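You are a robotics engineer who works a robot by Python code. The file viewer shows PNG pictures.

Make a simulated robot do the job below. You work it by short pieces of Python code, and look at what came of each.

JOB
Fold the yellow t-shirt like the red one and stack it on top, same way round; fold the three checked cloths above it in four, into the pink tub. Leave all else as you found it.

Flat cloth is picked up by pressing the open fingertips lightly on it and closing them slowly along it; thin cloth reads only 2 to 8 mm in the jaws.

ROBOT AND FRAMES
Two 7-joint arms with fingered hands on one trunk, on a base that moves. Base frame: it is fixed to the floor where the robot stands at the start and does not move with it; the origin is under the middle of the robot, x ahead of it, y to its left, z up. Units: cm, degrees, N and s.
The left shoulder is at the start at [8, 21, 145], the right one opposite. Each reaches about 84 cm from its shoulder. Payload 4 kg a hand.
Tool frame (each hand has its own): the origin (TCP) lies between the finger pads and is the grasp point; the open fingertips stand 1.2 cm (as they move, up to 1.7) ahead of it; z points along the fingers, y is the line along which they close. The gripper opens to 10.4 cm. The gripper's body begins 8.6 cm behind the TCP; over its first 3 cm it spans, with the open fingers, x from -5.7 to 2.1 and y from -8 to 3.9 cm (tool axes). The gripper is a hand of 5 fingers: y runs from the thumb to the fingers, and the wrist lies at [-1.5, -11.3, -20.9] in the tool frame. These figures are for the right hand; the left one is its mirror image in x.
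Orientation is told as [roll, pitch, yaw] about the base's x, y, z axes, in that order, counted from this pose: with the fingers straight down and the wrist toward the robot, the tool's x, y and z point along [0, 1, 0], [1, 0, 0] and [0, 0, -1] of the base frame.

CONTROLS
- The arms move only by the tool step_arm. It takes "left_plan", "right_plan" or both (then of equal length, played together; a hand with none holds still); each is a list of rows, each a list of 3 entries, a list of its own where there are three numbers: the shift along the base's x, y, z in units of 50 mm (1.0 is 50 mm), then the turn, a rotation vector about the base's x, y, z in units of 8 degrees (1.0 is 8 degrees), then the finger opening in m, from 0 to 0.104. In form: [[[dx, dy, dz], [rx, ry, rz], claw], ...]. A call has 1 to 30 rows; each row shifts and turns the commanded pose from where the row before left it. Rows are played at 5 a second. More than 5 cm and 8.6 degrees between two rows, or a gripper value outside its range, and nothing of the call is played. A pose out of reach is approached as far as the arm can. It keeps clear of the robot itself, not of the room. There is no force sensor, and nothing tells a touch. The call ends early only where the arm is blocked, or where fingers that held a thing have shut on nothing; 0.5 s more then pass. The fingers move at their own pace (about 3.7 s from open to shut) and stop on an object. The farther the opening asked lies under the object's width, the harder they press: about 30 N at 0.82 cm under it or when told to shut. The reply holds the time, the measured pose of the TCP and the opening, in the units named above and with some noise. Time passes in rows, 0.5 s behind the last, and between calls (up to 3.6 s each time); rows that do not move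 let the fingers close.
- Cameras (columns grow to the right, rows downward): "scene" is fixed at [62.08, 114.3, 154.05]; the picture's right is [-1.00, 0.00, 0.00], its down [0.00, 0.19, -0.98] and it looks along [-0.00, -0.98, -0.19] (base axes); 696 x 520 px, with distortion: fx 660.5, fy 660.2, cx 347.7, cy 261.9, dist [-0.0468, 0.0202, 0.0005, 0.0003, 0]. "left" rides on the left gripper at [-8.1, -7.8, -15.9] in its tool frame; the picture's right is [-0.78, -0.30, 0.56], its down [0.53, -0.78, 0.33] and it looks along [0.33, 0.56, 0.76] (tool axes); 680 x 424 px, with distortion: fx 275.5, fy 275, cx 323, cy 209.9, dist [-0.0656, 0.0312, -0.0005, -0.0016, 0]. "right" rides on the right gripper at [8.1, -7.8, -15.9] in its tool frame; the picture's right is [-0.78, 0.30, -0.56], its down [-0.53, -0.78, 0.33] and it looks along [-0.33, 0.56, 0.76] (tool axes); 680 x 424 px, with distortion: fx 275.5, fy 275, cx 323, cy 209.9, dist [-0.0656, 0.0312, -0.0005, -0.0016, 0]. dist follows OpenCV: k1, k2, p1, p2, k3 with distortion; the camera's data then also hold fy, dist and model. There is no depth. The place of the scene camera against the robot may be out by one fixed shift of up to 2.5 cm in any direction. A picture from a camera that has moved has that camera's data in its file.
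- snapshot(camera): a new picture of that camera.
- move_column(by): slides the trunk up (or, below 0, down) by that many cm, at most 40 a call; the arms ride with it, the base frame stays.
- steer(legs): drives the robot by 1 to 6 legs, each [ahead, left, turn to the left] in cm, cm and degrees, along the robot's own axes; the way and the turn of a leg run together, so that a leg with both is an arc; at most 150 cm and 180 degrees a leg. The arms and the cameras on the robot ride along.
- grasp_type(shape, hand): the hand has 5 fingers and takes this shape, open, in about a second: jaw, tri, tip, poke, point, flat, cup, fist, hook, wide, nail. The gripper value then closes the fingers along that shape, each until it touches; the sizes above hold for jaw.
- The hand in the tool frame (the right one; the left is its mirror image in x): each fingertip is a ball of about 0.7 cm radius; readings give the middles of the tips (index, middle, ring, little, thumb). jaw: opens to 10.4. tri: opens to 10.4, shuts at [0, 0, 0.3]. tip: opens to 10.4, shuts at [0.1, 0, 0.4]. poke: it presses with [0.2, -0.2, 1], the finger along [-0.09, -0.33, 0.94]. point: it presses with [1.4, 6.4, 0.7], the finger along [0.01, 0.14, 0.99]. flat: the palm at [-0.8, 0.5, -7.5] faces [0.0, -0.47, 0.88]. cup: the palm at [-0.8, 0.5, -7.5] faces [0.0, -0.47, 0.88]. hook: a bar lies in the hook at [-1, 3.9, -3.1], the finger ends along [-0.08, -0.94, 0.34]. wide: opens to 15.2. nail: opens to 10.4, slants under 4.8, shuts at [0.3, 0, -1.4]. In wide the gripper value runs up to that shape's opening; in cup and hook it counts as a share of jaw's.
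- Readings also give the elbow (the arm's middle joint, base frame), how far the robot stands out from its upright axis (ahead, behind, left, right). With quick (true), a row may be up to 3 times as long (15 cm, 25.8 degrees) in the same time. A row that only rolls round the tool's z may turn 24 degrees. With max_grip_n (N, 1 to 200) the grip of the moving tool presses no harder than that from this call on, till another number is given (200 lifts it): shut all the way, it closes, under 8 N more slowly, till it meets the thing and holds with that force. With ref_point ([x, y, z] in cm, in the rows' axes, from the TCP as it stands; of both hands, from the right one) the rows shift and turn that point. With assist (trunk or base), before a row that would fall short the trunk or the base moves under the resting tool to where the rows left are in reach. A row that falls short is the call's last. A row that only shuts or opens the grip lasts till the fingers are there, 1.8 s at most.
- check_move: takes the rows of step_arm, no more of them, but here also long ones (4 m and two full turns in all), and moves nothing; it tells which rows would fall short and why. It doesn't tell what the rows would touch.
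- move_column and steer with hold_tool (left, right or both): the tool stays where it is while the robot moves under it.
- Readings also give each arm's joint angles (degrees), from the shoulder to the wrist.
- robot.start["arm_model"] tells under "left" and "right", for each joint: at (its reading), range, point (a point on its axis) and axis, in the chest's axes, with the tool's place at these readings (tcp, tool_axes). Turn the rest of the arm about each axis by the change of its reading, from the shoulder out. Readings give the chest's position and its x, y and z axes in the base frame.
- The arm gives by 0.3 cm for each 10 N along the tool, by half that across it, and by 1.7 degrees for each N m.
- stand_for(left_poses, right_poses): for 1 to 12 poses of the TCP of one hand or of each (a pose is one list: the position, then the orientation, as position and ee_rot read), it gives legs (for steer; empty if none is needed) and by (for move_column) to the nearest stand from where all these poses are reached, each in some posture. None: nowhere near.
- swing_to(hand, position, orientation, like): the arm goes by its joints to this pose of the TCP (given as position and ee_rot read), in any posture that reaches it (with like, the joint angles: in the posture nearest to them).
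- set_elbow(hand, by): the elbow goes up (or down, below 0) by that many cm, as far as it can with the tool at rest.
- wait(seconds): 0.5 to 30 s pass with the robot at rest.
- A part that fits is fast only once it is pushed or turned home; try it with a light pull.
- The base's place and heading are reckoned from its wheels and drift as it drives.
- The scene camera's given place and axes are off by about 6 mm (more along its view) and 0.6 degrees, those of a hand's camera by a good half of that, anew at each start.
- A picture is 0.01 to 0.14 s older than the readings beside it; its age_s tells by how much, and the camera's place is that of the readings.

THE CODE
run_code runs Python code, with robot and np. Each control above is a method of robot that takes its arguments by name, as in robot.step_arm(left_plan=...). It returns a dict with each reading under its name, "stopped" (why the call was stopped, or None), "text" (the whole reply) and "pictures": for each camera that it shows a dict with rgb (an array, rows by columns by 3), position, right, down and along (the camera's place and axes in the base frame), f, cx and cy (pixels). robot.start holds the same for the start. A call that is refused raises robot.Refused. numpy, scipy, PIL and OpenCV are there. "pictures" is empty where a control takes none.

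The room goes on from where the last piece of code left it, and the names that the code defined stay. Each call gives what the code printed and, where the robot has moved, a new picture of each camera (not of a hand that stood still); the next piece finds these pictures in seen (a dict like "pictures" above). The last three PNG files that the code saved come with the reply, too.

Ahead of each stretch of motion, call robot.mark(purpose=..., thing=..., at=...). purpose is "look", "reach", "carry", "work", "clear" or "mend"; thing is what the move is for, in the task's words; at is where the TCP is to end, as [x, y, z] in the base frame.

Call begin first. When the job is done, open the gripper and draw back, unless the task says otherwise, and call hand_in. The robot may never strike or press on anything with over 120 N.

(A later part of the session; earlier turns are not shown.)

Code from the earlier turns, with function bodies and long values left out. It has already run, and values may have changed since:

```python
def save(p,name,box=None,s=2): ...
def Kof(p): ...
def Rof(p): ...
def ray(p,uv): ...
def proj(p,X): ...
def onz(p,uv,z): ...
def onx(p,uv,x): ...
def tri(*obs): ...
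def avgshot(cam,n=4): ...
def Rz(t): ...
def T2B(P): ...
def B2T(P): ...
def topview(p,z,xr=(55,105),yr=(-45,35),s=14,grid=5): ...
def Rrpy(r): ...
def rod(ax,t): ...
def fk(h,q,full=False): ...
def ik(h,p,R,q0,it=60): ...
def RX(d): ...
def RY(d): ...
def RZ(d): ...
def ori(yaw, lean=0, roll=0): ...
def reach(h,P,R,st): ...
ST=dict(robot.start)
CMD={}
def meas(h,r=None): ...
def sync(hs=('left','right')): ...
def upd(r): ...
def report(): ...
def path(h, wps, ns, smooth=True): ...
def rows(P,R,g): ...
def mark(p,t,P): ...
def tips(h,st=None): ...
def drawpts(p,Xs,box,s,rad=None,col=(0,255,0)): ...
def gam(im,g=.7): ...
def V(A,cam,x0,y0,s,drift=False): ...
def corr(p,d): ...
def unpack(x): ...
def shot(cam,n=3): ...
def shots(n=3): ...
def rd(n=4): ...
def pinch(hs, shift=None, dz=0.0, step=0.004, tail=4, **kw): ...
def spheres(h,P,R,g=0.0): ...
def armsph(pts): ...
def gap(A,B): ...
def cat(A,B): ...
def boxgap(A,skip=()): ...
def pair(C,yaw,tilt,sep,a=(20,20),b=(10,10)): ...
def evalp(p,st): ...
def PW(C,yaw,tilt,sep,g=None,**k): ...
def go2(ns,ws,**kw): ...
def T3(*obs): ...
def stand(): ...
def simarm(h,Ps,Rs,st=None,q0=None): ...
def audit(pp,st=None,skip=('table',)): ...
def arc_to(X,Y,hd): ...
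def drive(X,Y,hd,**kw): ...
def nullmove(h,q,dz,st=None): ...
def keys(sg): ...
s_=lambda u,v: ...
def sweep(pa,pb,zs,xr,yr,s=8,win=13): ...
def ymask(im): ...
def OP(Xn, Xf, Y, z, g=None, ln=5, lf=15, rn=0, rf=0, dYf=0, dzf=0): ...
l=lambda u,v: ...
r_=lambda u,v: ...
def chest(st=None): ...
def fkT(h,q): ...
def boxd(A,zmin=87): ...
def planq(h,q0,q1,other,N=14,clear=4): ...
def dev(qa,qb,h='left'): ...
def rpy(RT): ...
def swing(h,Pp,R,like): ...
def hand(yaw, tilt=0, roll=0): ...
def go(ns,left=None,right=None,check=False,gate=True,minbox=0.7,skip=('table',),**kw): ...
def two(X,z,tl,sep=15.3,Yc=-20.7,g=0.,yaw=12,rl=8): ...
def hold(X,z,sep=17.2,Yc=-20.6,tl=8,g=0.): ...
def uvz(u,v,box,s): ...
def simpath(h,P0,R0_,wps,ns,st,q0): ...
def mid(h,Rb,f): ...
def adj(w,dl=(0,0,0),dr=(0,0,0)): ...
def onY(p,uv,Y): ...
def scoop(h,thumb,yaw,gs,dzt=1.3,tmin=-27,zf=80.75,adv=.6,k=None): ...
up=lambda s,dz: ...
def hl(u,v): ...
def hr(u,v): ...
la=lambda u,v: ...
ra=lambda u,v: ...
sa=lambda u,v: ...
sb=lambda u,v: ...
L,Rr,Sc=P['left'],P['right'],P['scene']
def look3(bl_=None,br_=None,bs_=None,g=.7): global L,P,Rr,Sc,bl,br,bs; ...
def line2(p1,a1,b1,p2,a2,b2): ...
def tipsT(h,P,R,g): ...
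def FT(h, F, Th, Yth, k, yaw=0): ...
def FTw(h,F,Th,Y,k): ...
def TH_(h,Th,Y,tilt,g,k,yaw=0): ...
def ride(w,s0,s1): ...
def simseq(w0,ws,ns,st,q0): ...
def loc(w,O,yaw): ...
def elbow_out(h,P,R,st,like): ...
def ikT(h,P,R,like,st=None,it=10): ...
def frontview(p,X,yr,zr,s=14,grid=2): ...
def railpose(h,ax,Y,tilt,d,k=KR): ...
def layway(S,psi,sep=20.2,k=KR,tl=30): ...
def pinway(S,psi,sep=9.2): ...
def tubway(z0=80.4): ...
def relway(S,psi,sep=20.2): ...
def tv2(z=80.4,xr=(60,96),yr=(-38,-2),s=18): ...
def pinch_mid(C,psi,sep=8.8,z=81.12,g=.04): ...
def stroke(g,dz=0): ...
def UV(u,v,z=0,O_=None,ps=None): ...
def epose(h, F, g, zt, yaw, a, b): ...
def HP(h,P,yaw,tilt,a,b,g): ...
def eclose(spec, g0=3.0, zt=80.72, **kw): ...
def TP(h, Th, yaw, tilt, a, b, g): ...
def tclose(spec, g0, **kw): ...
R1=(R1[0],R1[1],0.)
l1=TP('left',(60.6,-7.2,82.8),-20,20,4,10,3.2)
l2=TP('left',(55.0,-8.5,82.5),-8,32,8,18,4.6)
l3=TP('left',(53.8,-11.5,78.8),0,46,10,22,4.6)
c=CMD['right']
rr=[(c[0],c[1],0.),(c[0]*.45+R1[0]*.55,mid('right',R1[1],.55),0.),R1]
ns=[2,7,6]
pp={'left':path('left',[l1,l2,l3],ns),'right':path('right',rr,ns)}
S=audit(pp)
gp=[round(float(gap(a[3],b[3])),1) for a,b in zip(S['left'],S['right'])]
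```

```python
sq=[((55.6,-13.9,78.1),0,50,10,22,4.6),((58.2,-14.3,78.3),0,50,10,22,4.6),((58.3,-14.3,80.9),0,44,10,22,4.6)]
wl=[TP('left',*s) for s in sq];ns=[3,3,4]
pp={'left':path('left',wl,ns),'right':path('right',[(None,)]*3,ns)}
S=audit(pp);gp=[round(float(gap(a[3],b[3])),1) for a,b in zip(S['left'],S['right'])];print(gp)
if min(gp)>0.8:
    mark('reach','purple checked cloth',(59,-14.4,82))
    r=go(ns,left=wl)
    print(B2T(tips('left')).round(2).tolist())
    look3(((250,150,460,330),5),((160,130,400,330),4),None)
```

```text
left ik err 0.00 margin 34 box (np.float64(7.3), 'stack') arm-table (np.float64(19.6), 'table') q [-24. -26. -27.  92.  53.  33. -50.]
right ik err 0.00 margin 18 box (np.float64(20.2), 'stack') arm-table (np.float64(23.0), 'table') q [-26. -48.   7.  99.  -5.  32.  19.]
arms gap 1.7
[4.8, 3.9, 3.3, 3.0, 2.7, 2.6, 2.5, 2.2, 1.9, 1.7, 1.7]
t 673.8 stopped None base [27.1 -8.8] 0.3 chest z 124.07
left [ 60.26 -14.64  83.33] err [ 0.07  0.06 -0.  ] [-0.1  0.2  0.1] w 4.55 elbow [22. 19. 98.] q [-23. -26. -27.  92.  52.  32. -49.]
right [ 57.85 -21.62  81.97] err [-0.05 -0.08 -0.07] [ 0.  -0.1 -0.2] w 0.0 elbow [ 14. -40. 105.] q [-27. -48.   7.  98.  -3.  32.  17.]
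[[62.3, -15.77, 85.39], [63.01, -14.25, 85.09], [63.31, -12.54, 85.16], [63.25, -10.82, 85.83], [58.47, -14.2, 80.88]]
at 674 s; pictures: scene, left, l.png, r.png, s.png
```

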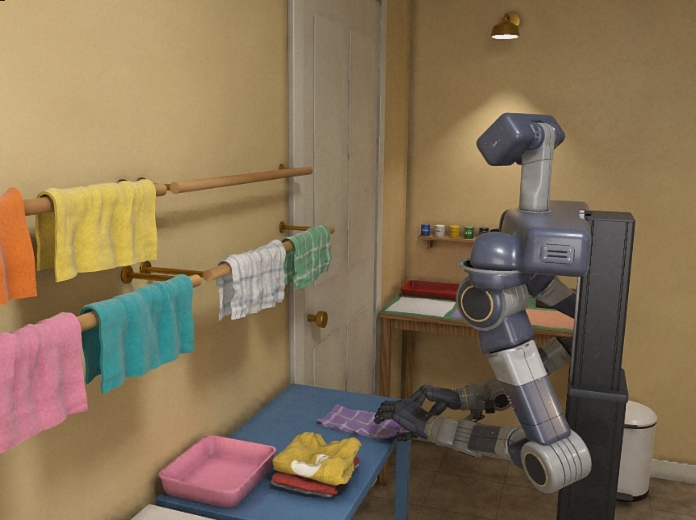

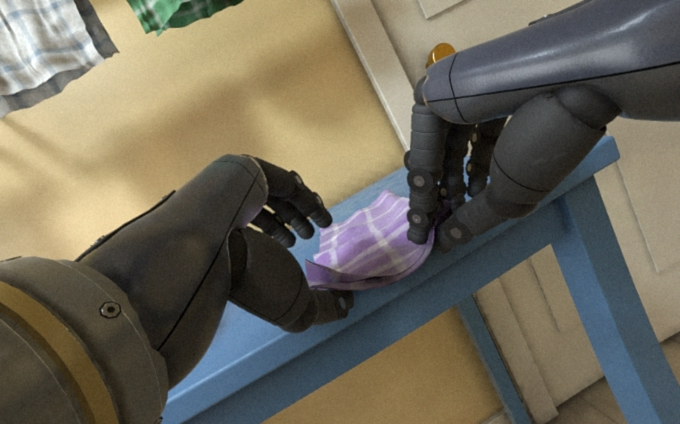

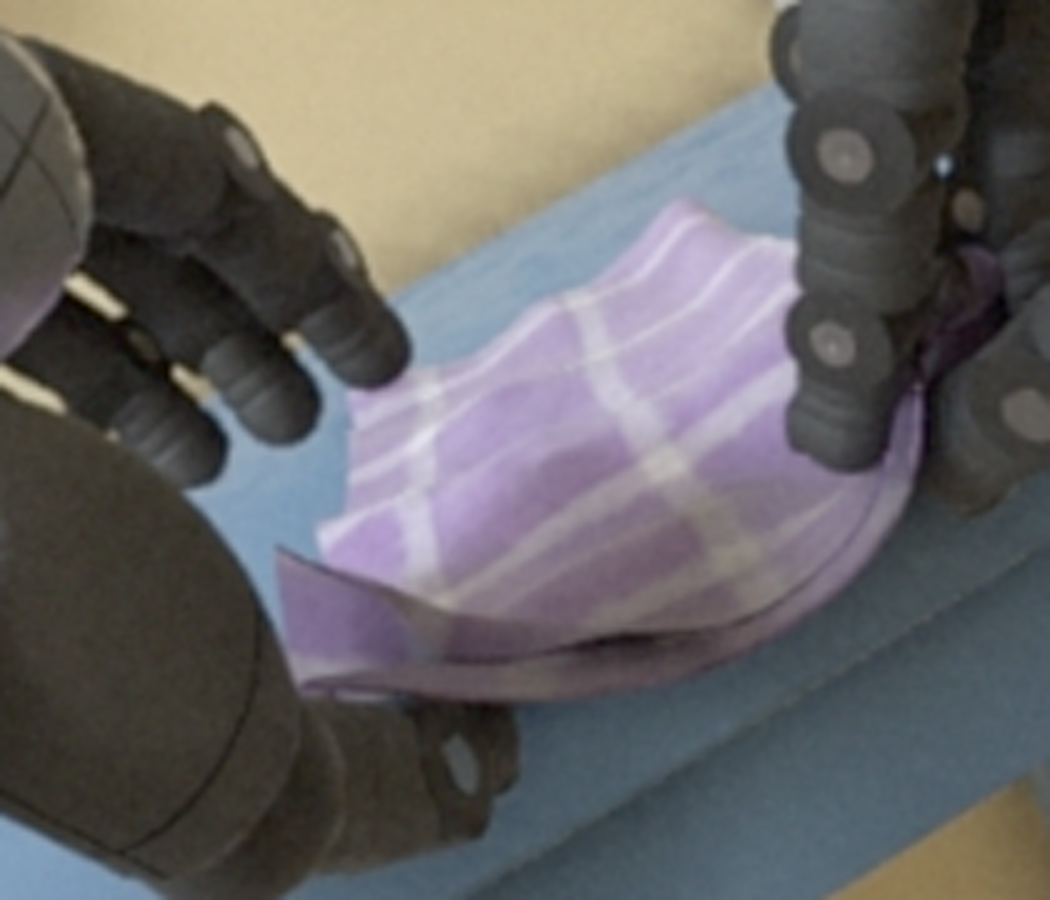

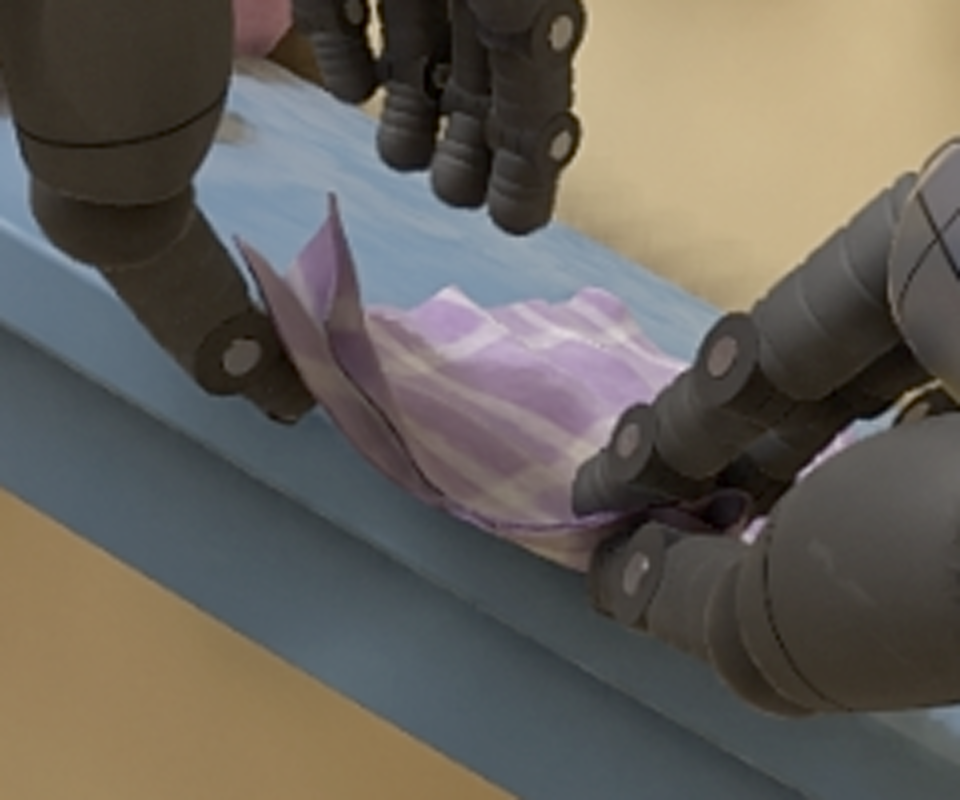

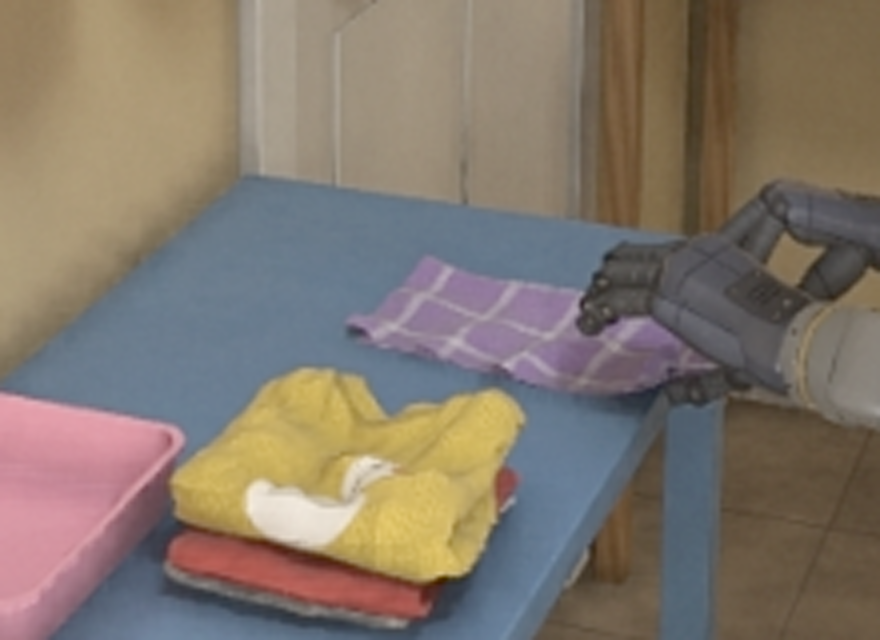

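```python
r=tclose({'left':((58.3,-14.3,80.9),(58.65,-14.3,81.25),0,44,10,22)},4.5,max_grip_n=13)
look3()
```

```text
t 676.9 stopped None base [27.1 -8.8] 0.3 chest z 124.07
left [ 59.15 -14.21  82.13] err [0.03 0.15 0.02] [-0.2  0.1  0.1] w 0.0 elbow [22. 19. 98.] q [-25. -27. -26.  90.  50.  35. -45.]
right [ 57.86 -21.61  81.97] err [-0.04 -0.07 -0.07] [ 0.  -0.1 -0.2] w 0.0 elbow [ 14. -40. 105.] q [-27. -48.   7.  98.  -3.  32.  17.]
left [[59.49, -15.09, 82.16], [60.03, -13.48, 81.8], [60.34, -11.69, 81.7], [60.08, -9.85, 82.41], [58.77, -14.18, 81.18]]
at 677 s; pictures: scene, left, l.png, r.png, s.png
```

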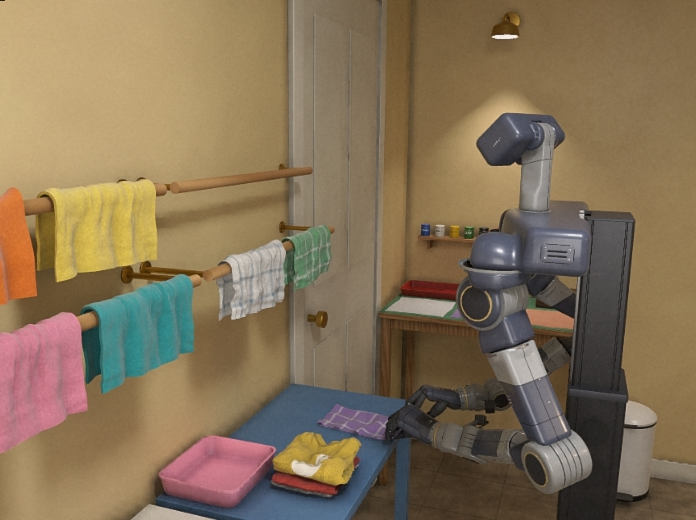

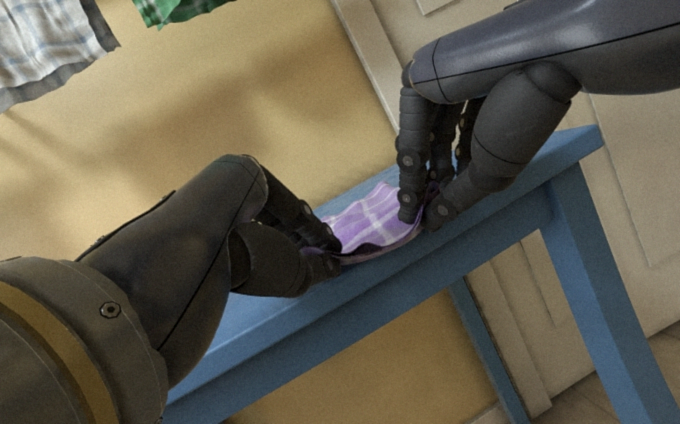

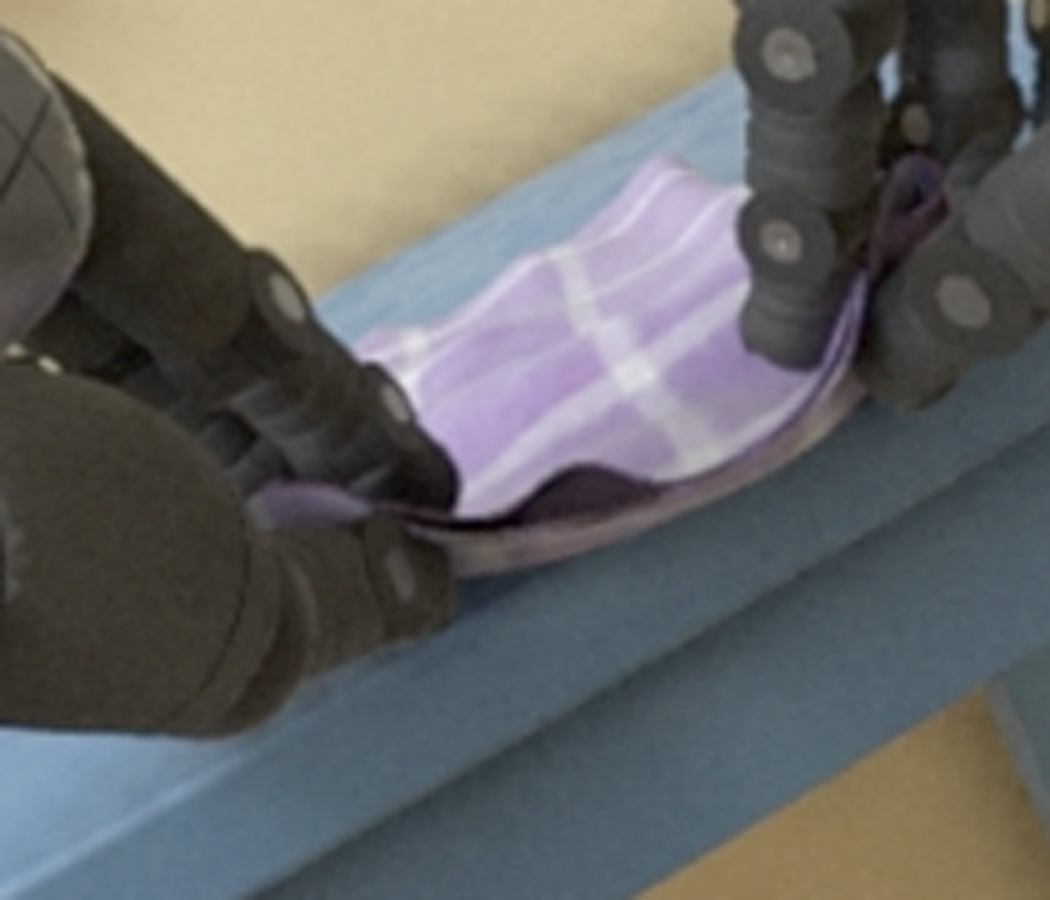

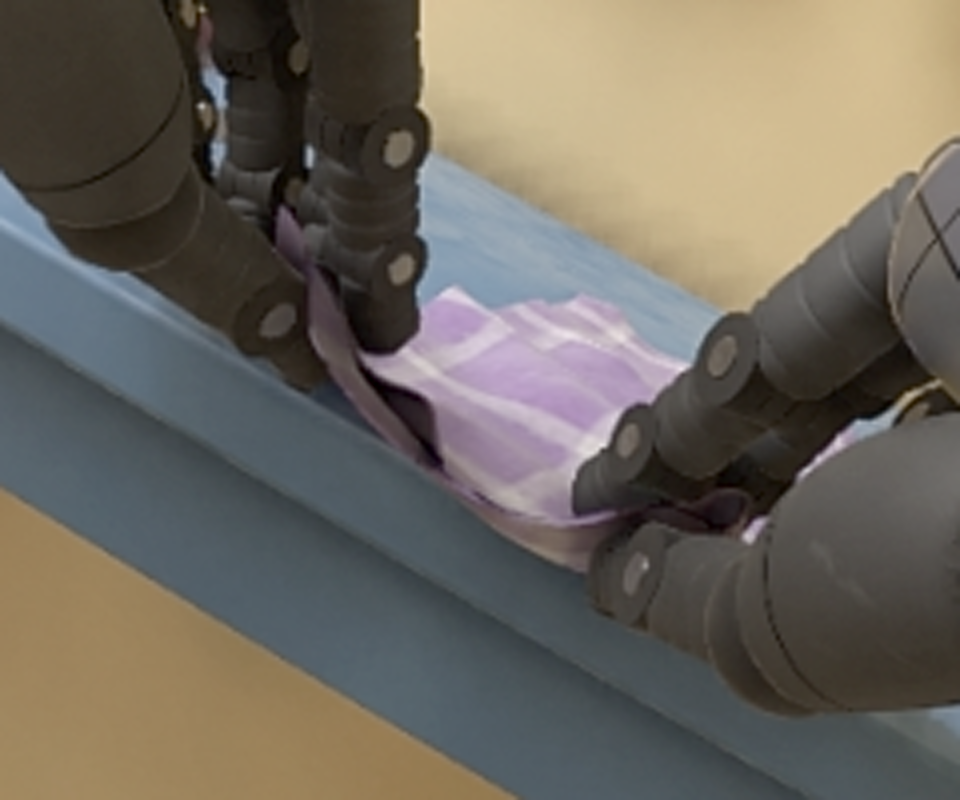

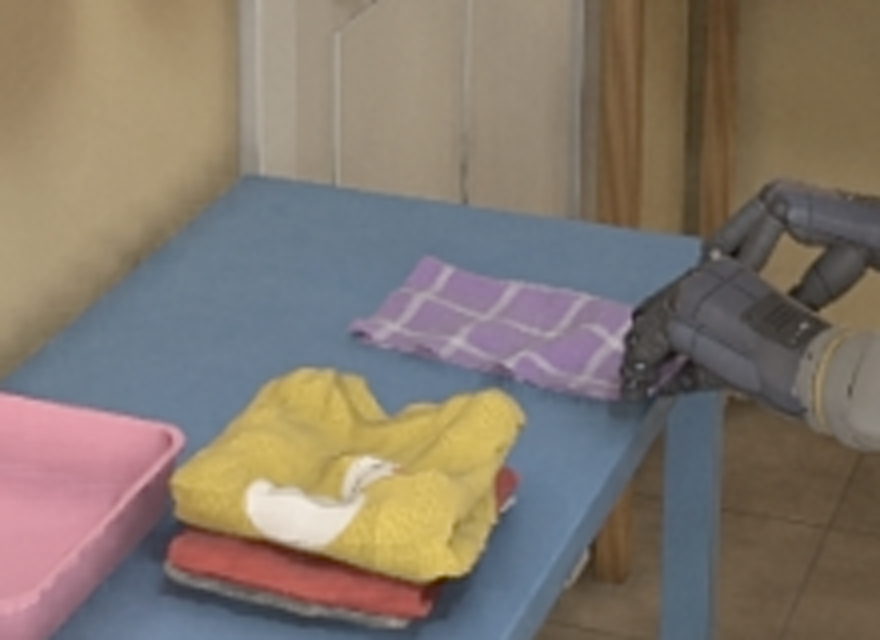

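```python
K2=dict(a=(10,10),b=(22,22));SEP=7.6
def W2(X,Y,z,t,yaw=0,g=0.,sep=None,k=None): return PW((X,Y,z),yaw,t,sep or SEP,g,**(k or K2))
w0={h:(CMD[h][0],CMD[h][1],0.) for h in CMD}
up=[W2(62,-18.3,90,42,-6),W2(70,-19,100,42,-6),W2(78,-18,107.5,48,-4)]
ov=[W2(80.5,-4,109,50),W2(81.8,17.7,108.5,48),W2(82.3,17.7,104.4,42)]
fo=[W2(88,17.7,99,36),W2(94,17.7,93,30),W2(92,17.7,89.3,22),W2(88.5,17.7,85.5,15),W2(86.2,17.7,82.8,12)]
q0={h:np.array(ST[h+'_joint angles']) for h in CMD}
o=simseq(w0,up,[5,5,5],stand(),q0);print(o)
o=simseq(up[-1],ov,[6,8,4],stand(),o[2]);print(o)
o2=simseq(ov[-1],fo[:2],[5,5],stand(),o[2]);print(o2)
o=simseq(fo[1],fo[2:],[3,3,3],stand(),o2[2]);print(o)
```

```text
({'left': (0.0, 25, 4.5, 'green'), 'right': (0.0, 16, 5.2, 'green')}, 1.8, {'left': array([ 82.2370207 , -37.96989225, -91.7265419 , 112.63187517,
        20.79509877, -38.35884174, -49.43952186]), 'right': array([-84.49619997, -23.00886608,  75.92937711, 124.10517434,
        20.25884004, -27.770246  ,  11.09082583])})
({'left': (83.1, 0, 1.4, 'white'), 'right': (29.2, 0, 1.0, 'white')}, -7.8, {'left': array([-77.82178095, -41.00052404,  80.28080816, 124.83171488,
       164.        ,  19.40279902, 172.        ]), 'right': array([-79.34049581,  41.6006038 ,  47.78171933,  77.18800321,
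       -49.28496193, -24.03862716,  27.30195478])})
({'left': (46.8, 0, 1.7, 'wall'), 'right': (0.0, 28, 1.7, 'wall')}, 2.2, {'left': array([-107.        ,  -27.61011871,  134.63697241,  112.31954441,
        164.        ,   68.24517625,  171.20974667]), 'right': array([-52.66984817,  54.93521578,  46.61339819,  35.64420543,
       -52.49459547, -10.59926983,  30.5453752 ])})
({'left': (47.5, 0, -0.8, 'tub'), 'right': (0.0, 33, -0.8, 'tub')}, 2.2, {'left': array([-107.        ,  -17.30732461,  141.49196193,  107.88875988,
        164.        ,   83.3239255 ,  166.2409819 ]), 'right': array([-57.20430229,  47.94303699,  46.9415977 ,  38.07738264,
       -36.63989948, -21.95324251,  26.7084712 ])})
at 677 s; pictures: none, as the robot has not moved
```

```python
def show(o): print(o[0],o[1],{h:o[2][h].round().tolist() for h in o[2]})
for T in (15,22,30):
  up=[W2(63,-18.3,89,(44+T)/2,-6),W2(71,-19,99,T,-6),W2(78,-18,107,T,-4)]
  ov=[W2(80,-4,108.7,T),W2(81,17.7,108.3,T),W2(82.3,17.7,104.4,T)]
  fo=[W2(88,17.7,99,T),W2(94,17.7,93,25),W2(92,17.7,89.3,20),W2(88.5,17.7,85.5,14),W2(86.2,17.7,82.8,10)]
  o=simseq(w0,up,[5,5,5],stand(),q0);show(o)
  o=simseq(up[-1],ov,[6,8,4],stand(),o[2]);show(o)
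  o2=simseq(ov[-1],fo[:2],[5,5],stand(),o[2]);show(o2)
  o=simseq(fo[1],fo[2:],[3,3,3],stand(),o2[2]);show(o);print()
```

```text
{'left': (0.0, 3, 2.3, 'green'), 'right': (7.0, 0, 3.1, 'green')} 1.8 {'left': [104.0, -58.0, -111.0, 107.0, -19.0, -76.0, -24.0], 'right': [-107.0, -66.0, 98.0, 121.0, 44.0, -57.0, 54.0]}
{'left': (39.1, 0, -0.6, 'white'), 'right': (84.4, 0, -0.8, 'white')} 1.5 {'left': [107.0, -63.0, -89.0, 121.0, -1.0, -115.0, -79.0], 'right': [-107.0, -54.0, 76.0, 133.0, -164.0, 115.0, -26.0]}
{'left': (53.8, 0, 1.5, 'wall'), 'right': (79.5, 0, 1.0, 'white')} 1.7 {'left': [107.0, -35.0, -91.0, 97.0, 33.0, -115.0, -79.0], 'right': [-107.0, -39.0, 74.0, 108.0, -164.0, 115.0, -6.0]}
{'left': (53.9, 0, -0.9, 'tub'), 'right': (81.7, 0, -0.9, 'tub')} 2.2 {'left': [107.0, -28.0, -90.0, 89.0, 23.0, -109.0, -82.0], 'right': [-107.0, -3.0, 110.0, 82.0, -164.0, 9.0, -102.0]}

{'left': (0.0, 7, 2.9, 'green'), 'right': (5.0, 0, 3.7, 'green')} 1.8 {'left': [100.0, -53.0, -107.0, 110.0, -13.0, -68.0, -27.0], 'right': [-107.0, -55.0, 98.0, 123.0, 34.0, -55.0, 47.0]}
{'left': (47.1, 0, 0.1, 'white'), 'right': (90.6, 0, -0.2, 'white')} -8.6 {'left': [107.0, -34.0, -99.0, 126.0, 55.0, -115.0, -34.0], 'right': [-9.0, 84.0, -97.0, 75.0, -159.0, 59.0, -78.0]}
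{'left': (53.9, 0, 1.5, 'wall'), 'right': (0.0, 3, 1.5, 'wall')} 2.2 {'left': [107.0, -34.0, -92.0, 97.0, 34.0, -115.0, -79.0], 'right': [-23.0, 79.0, -125.0, 35.0, -161.0, 28.0, -56.0]}
{'left': (53.9, 0, -0.9, 'tub'), 'right': (0.0, 3, -0.9, 'tub')} 2.2 {'left': [107.0, -28.0, -90.0, 89.0, 23.0, -109.0, -82.0], 'right': [-23.0, 72.0, -122.0, 37.0, -151.0, 27.0, -61.0]}

{'left': (0.0, 13, 3.4, 'green'), 'right': (2.1, 0, 4.5, 'green')} 1.8 {'left': [94.0, -49.0, -102.0, 113.0, -5.0, -59.0, -33.0], 'right': [-107.0, -37.0, 99.0, 125.0, 26.0, -52.0, 31.0]}
{'left': (71.2, 0, 0.6, 'white'), 'right': (54.0, 0, 0.4, 'white')} -10.2 {'left': [-11.0, 92.0, 112.0, 98.0, 156.0, 102.0, 76.0], 'right': [-71.0, 44.0, 37.0, 77.0, -38.0, -41.0, 24.0]}
{'left': (0.0, 14, 1.5, 'wall'), 'right': (0.0, 33, 1.5, 'wall')} 1.6 {'left': [1.0, 85.0, 130.0, 60.0, 147.0, 71.0, 74.0], 'right': [-49.0, 55.0, 37.0, 35.0, -41.0, -18.0, 29.0]}
{'left': (0.0, 17, -0.9, 'tub'), 'right': (0.0, 32, -0.9, 'tub')} 2.2 {'left': [0.0, 76.0, 128.0, 62.0, 143.0, 71.0, 78.0], 'right': [-54.0, 47.0, 40.0, 37.0, -33.0, -25.0, 29.0]}
at 677 s; pictures: none, as the robot has not moved
```

```python
def trace(w0,ws,ns,st,q0,every=2):
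    for h in ('left','right'):
        S=simpath(h,w0[h][0],w0[h][1],[w[h] for w in ws],ns,st,q0[h])
        print(h,[s[0][:4].round().astype(int).tolist() for s in S[::every]],'err',round(max(s[1] for s in S),1),'mg',round(min(s[2] for s in S)))
for T,pts in [(30,[(66,-18,85.5),(75,-18,90),(81,-16,99)]),(40,[(67,-18,87),(77,-18,93),(83,-16,101)]),(30,[(66,-16,86),(75,-13,91),(81,-9,100)])]:
  up=[W2(*pts[0],(44+T)/2,-6),W2(*pts[1],T,-6),W2(*pts[2],T,-4),W2(81,-4,108.7,T),W2(81,17.7,108.3,T)]
  trace(w0,up,[5,5,5,6,8],stand(),q0)
  pp={h:path(h,[w[h] for w in up],[5,5,5,6,8]) for h in CMD}
  print(robot.check_move(**{h+'_plan':rows(*pp[h]) for h in pp})['text'][:250]);print()
```

```text
left [[-25, -27, -27, 89], [-22, -25, -23, 94], [-12, -23, -24, 98], [24, -26, -42, 100], [48, -26, -59, 100], [68, -26, -76, 99], [84, -28, -89, 99], [95, -35, -96, 101], [99, -41, -98, 105], [105, -46, -100, 112], [107, -57, -97, 116], [107, -62, -93, 120], [107, -61, -92, 123], [107, -55, -92, 126], [107, -43, -95, 129]] err 49.8 mg 0
right [[-27, -48, 7, 99], [-27, -45, 9, 103], [-28, -41, 11, 106], [-33, -36, 16, 109], [-47, -31, 29, 110], [-64, -27, 46, 110], [-79, -23, 64, 110], [-100, -16, 90, 111], [-107, -30, 94, 114], [-107, -46, 92, 119], [-107, -56, 92, 125], [-107, -55, 91, 129], [-107, -44, 88, 136], [-73, 41, 45, 98], [-75, 46, 42, 87]] err 56.0 mg 0
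every row is in reach
left fingertips at the last pose, as now bent (base frame): [[83.8, -8.2, 108.2], [84.6, -6.8, 107.8], [85.3, -5.4, 107.5], [86.0, -3.7, 108.3], [83.3, -7.2, 107.5]]
right fingertips at the last pose, as now bent (base frame): [

left [[-25, -27, -27, 89], [-24, -25, -22, 94], [-20, -22, -19, 97], [1, -18, -30, 99], [36, -17, -55, 99], [63, -14, -81, 98], [87, -20, -99, 98], [97, -30, -101, 99], [99, -37, -98, 103], [102, -40, -97, 111], [107, -44, -96, 117], [107, -47, -92, 119], [107, -45, -90, 122], [107, -39, -90, 125], [107, -27, -94, 126]] err 55.2 mg 0
right [[-27, -48, 7, 99], [-27, -44, 9, 102], [-27, -40, 11, 105], [-31, -34, 16, 108], [-45, -29, 28, 109], [-63, -25, 46, 109], [-82, -23, 66, 109], [-101, -22, 86, 109], [-107, -26, 93, 112], [-107, -35, 92, 117], [-107, -40, 91, 123], [-107, -37, 90, 126], [-107, -26, 89, 129], [-84, 32, 52, 106], [-80, 42, 47, 88]] err 42.3 mg 0
every row is in reach
left fingertips at the last pose, as now bent (base frame): [[83.8, -8.2, 108.4], [84.7, -6.9, 108.0], [85.4, -5.4, 107.8], [86.0, -3.7, 108.6], [83.4, -7.2, 107.5]]
right fingertips at the last pose, as now bent (base frame): [

left [[-25, -27, -27, 89], [-24, -26, -21, 95], [-16, -25, -19, 100], [11, -24, -31, 103], [30, -19, -43, 104], [40, -9, -54, 104], [42, 3, -60, 105], [39, 14, -58, 106], [38, 19, -56, 110], [37, 25, -53, 114], [37, 29, -51, 116], [41, 29, -50, 117], [49, 29, -48, 116], [57, 30, -45, 113], [63, 33, -41, 107]] err 0.0 mg 30
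right [[-27, -48, 7, 99], [-26, -45, 7, 103], [-24, -40, 7, 107], [-26, -34, 8, 110], [-33, -25, 15, 111], [-40, -16, 23, 111], [-43, -6, 28, 111], [-42, 5, 29, 111], [-42, 11, 29, 112], [-42, 18, 28, 114], [-42, 24, 26, 114], [-45, 26, 25, 112], [-49, 29, 22, 107], [-54, 33, 20, 100], [-59, 39, 18, 89]] err 0.0 mg 18
every row is in reach
left fingertips at the last pose, as now bent (base frame): [[83.8, -8.2, 108.2], [84.6, -6.8, 107.8], [85.3, -5.4, 107.5], [86.0, -3.7, 108.3], [83.3, -7.2, 107.5]]
right fingertips at the last pose, as now bent (base frame): [
at 677 s; pictures: scene
```

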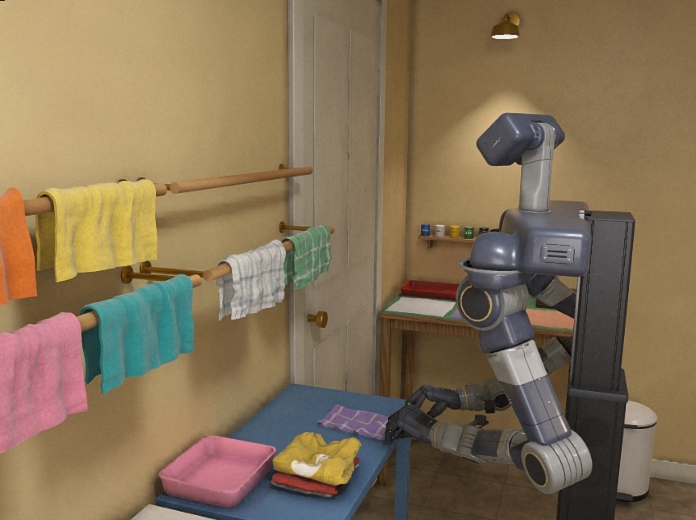

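```python
up=[W2(65,-16,86.5,37,-7),W2(74.5,-12.5,92.5,30,-6),W2(80.5,-9,101,30,-4),W2(81,-7,107.5,30,-2)]
ns=[5,5,5,4]
trace(w0,up,ns,stand(),q0)
mark('carry','purple checked cloth',(81,-7,107.5))
r=go2(ns,up,max_grip_n=13)
look3(((150,60,620,424),2),((60,60,530,424),2),((230,250,450,500),4))
```

```text
left [[-25, -27, -27, 89], [-24, -27, -21, 96], [-17, -26, -18, 101], [9, -25, -29, 105], [27, -20, -40, 107], [37, -10, -51, 108], [39, 2, -56, 108], [37, 13, -55, 109], [35, 19, -53, 111], [34, 25, -50, 114]] err 0.0 mg 32
right [[-27, -48, 7, 99], [-25, -46, 6, 104], [-21, -42, 5, 108], [-21, -36, 5, 112], [-28, -26, 10, 114], [-33, -15, 16, 114], [-34, -5, 19, 114], [-34, 4, 20, 113], [-34, 11, 20, 114], [-34, 17, 19, 115]] err 0.0 mg 18
t 682.1 stopped None base [27.1 -8.8] 0.3 chest z 124.13
left [ 81.22  -3.04 107.46] err [ 0.08  0.17 -0.04] [-0.1  0.  -0.2] w 0.0 elbow [44. 19. 96.] q [ 29.  25. -43. 115.  23. -60.  14.]
right [ 80.93 -10.78 107.43] err [ 0.06  0.02 -0.07] [-0.2  0.2 -0.3] w 0.0 elbow [ 42. -25.  95.] q [-30.  20.  13. 115.   4. -64.   7.]
at 683 s; pictures: scene, right, left, l.png, r.png, s.png
```

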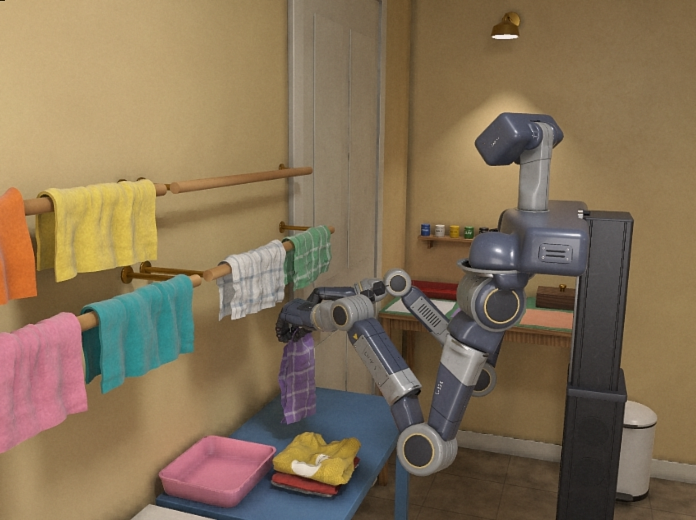

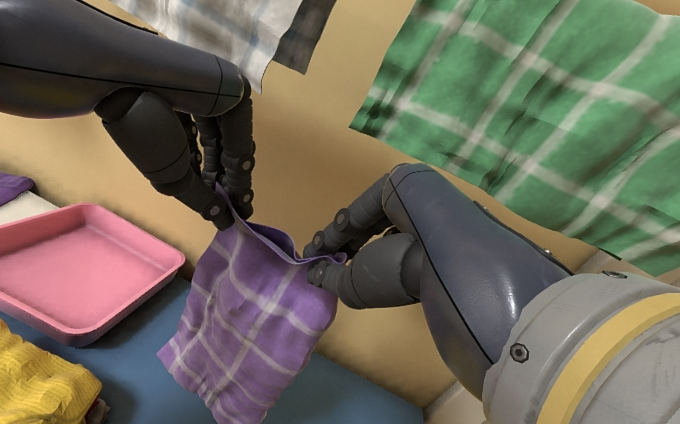

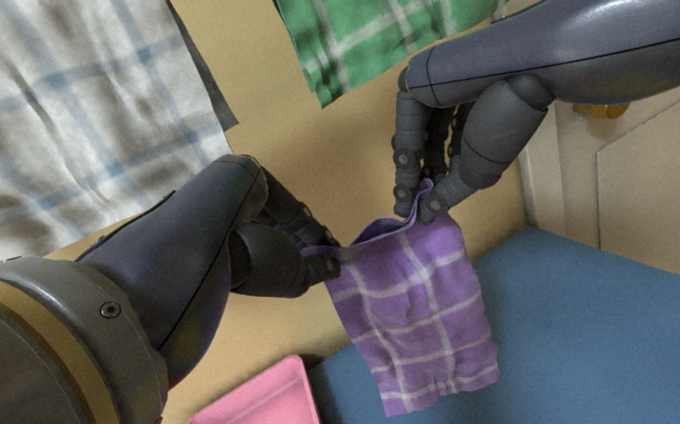

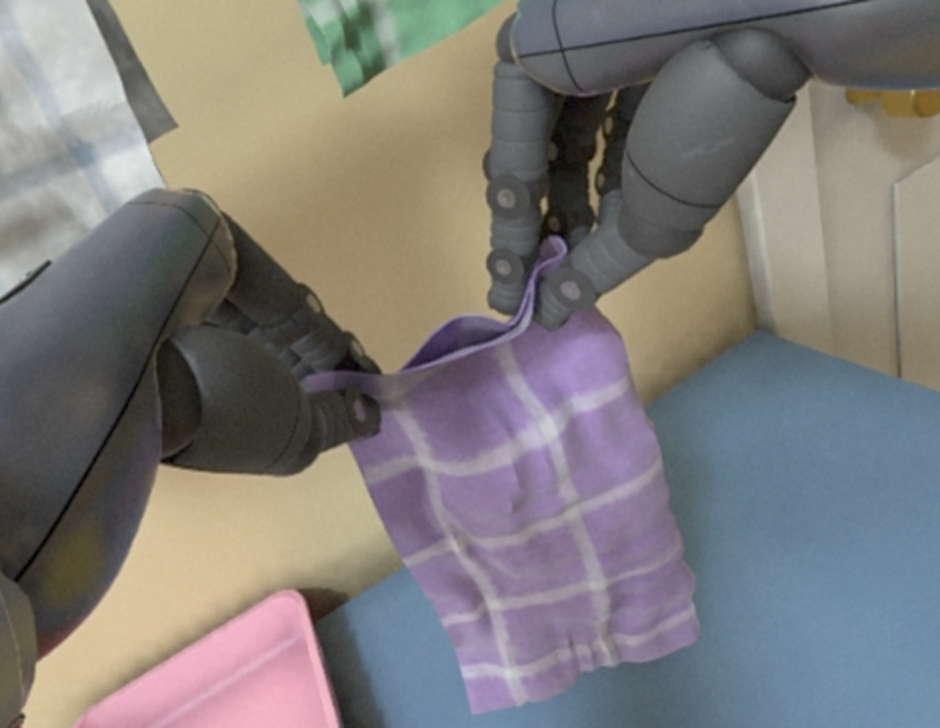

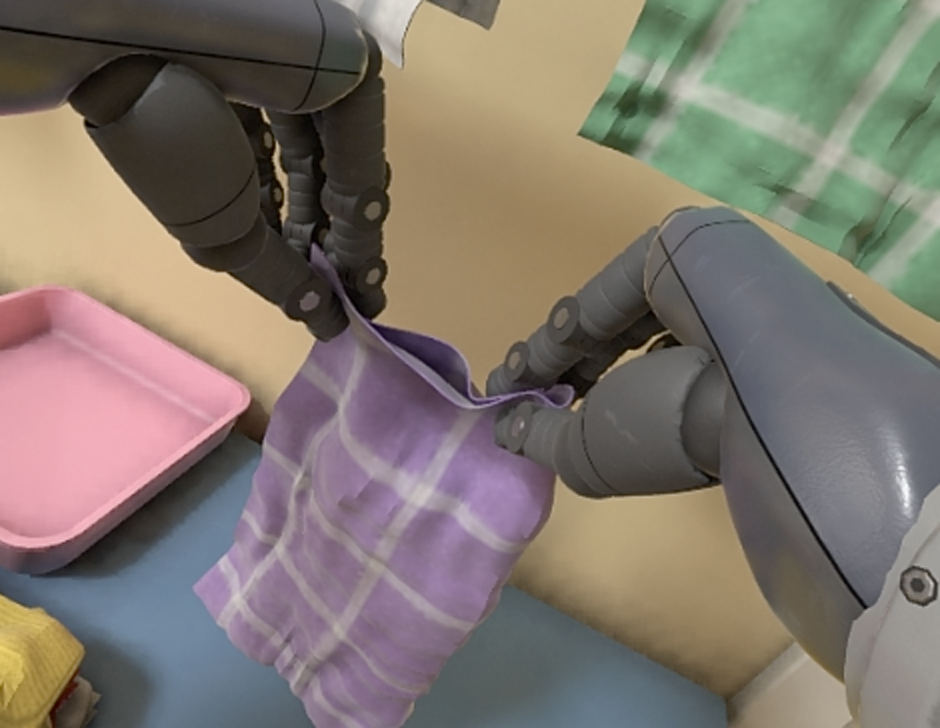

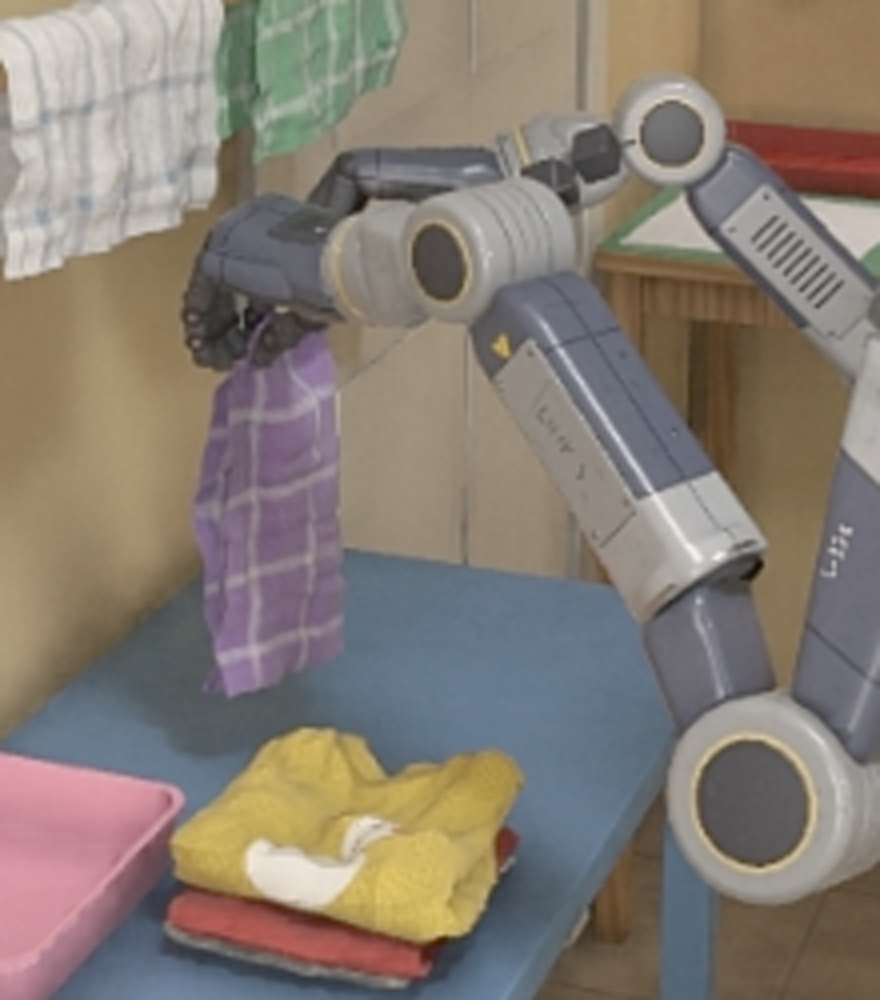

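```python
print(T3((L,(386,416)),(Rr,(157.5,353.5))));print(T3((L,(498.5,380.5)),(Sc,(315.5,413.7))))
save(gam(np.hstack([topview(Rr,84.4,(76,102),(2,32),22,2),topview(Rr,80.4,(76,102),(2,32),22,2)]),.8),'tv.png',None,1)
q0={h:np.array(ST[h+'_joint angles']) for h in CMD};w0={h:(CMD[h][0],CMD[h][1],0.) for h in CMD}
ov=[W2(81,4,109,30),W2(81.3,17.7,108.3,30),W2(82.3,17.7,104.4,30)]
fo=[W2(88,17.7,99,30),W2(94,17.7,93,25),W2(92,17.7,89.3,20),W2(88.5,17.7,85.5,14),W2(86.2,17.7,82.8,10)]
o=simseq(w0,ov,[5,6,4],stand(),q0);show(o)
o2=simseq(ov[-1],fo[:2],[5,5],stand(),o[2]);show(o2)
o=simseq(fo[1],fo[2:],[3,3,3],stand(),o2[2]);show(o)
```

```text
(array([81.8, -0.4, 86.4]), [0.03, 0.03])
(array([ 79.7, -12.4,  84.3]), [0.33, 0.33])
{'left': (0.0, 31, 0.1, 'white'), 'right': (0.0, 32, 0.0, 'white')} 2.2 {'left': [58.0, 29.0, -30.0, 98.0, 65.0, -68.0, -28.0], 'right': [-51.0, 39.0, 3.0, 77.0, -31.0, -49.0, 41.0]}
{'left': (0.0, 47, 1.5, 'wall'), 'right': (0.0, 33, 1.5, 'wall')} 2.2 {'left': [42.0, 40.0, -30.0, 60.0, 73.0, -49.0, -44.0], 'right': [-40.0, 52.0, 6.0, 35.0, -33.0, -23.0, 47.0]}
{'left': (0.0, 57, -0.9, 'tub'), 'right': (0.0, 32, -0.9, 'tub')} 2.2 {'left': [48.0, 31.0, -34.0, 62.0, 63.0, -56.0, -39.0], 'right': [-44.0, 44.0, 8.0, 37.0, -23.0, -29.0, 45.0]}
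at 683 s; pictures: tv.png
```

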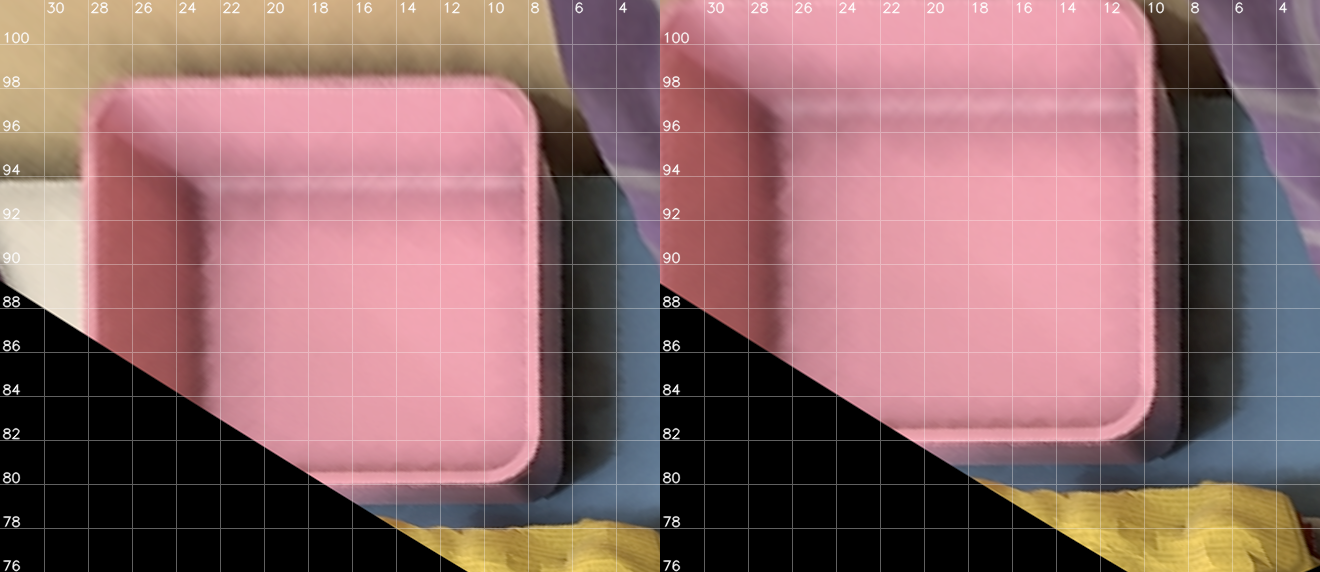

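```python
YC=17.8
ov=[W2(80.7,4,109.2,33),W2(81.3,16.8,108.7,38),W2(83.2,YC,106.6,38),W2(84.2,YC,102.6,34),W2(89,YC,97.6,30)]
ns=[6,7,4,4,6]
o=simseq(w0,ov,ns,stand(),q0);show(o)
mark('carry','purple checked cloth',(89,YC,97.6))
r=go2(ns,ov,minbox=-.3)
look3(((150,60,620,424),2),((60,60,530,424),2),((140,290,380,520),4))
```

```text
{'left': (0.0, 30, 0.4, 'white'), 'right': (0.0, 32, 0.4, 'white')} 2.2 {'left': [50.0, 32.0, -30.0, 78.0, 69.0, -55.0, -40.0], 'right': [-45.0, 43.0, 5.0, 57.0, -34.0, -32.0, 46.0]}
t 689.1 stopped None base [27.1 -8.8] 0.3 chest z 124.08
left [89.03 21.8  97.52] err [ 0.03  0.2  -0.08] [-0.2  0.   0.1] w 0.0 elbow [43. 24. 98.] q [ 50.  32. -30.  79.  70. -55. -40.]
right [89.02 14.03 97.45] err [ 0.02  0.03 -0.15] [-0.2 -0.3 -0.2] w 0.0 elbow [ 48. -16. 101.] q [-47.  43.   7.  58. -35. -32.  46.]
at 690 s; pictures: scene, right, left, l.png, r.png, s.png
```

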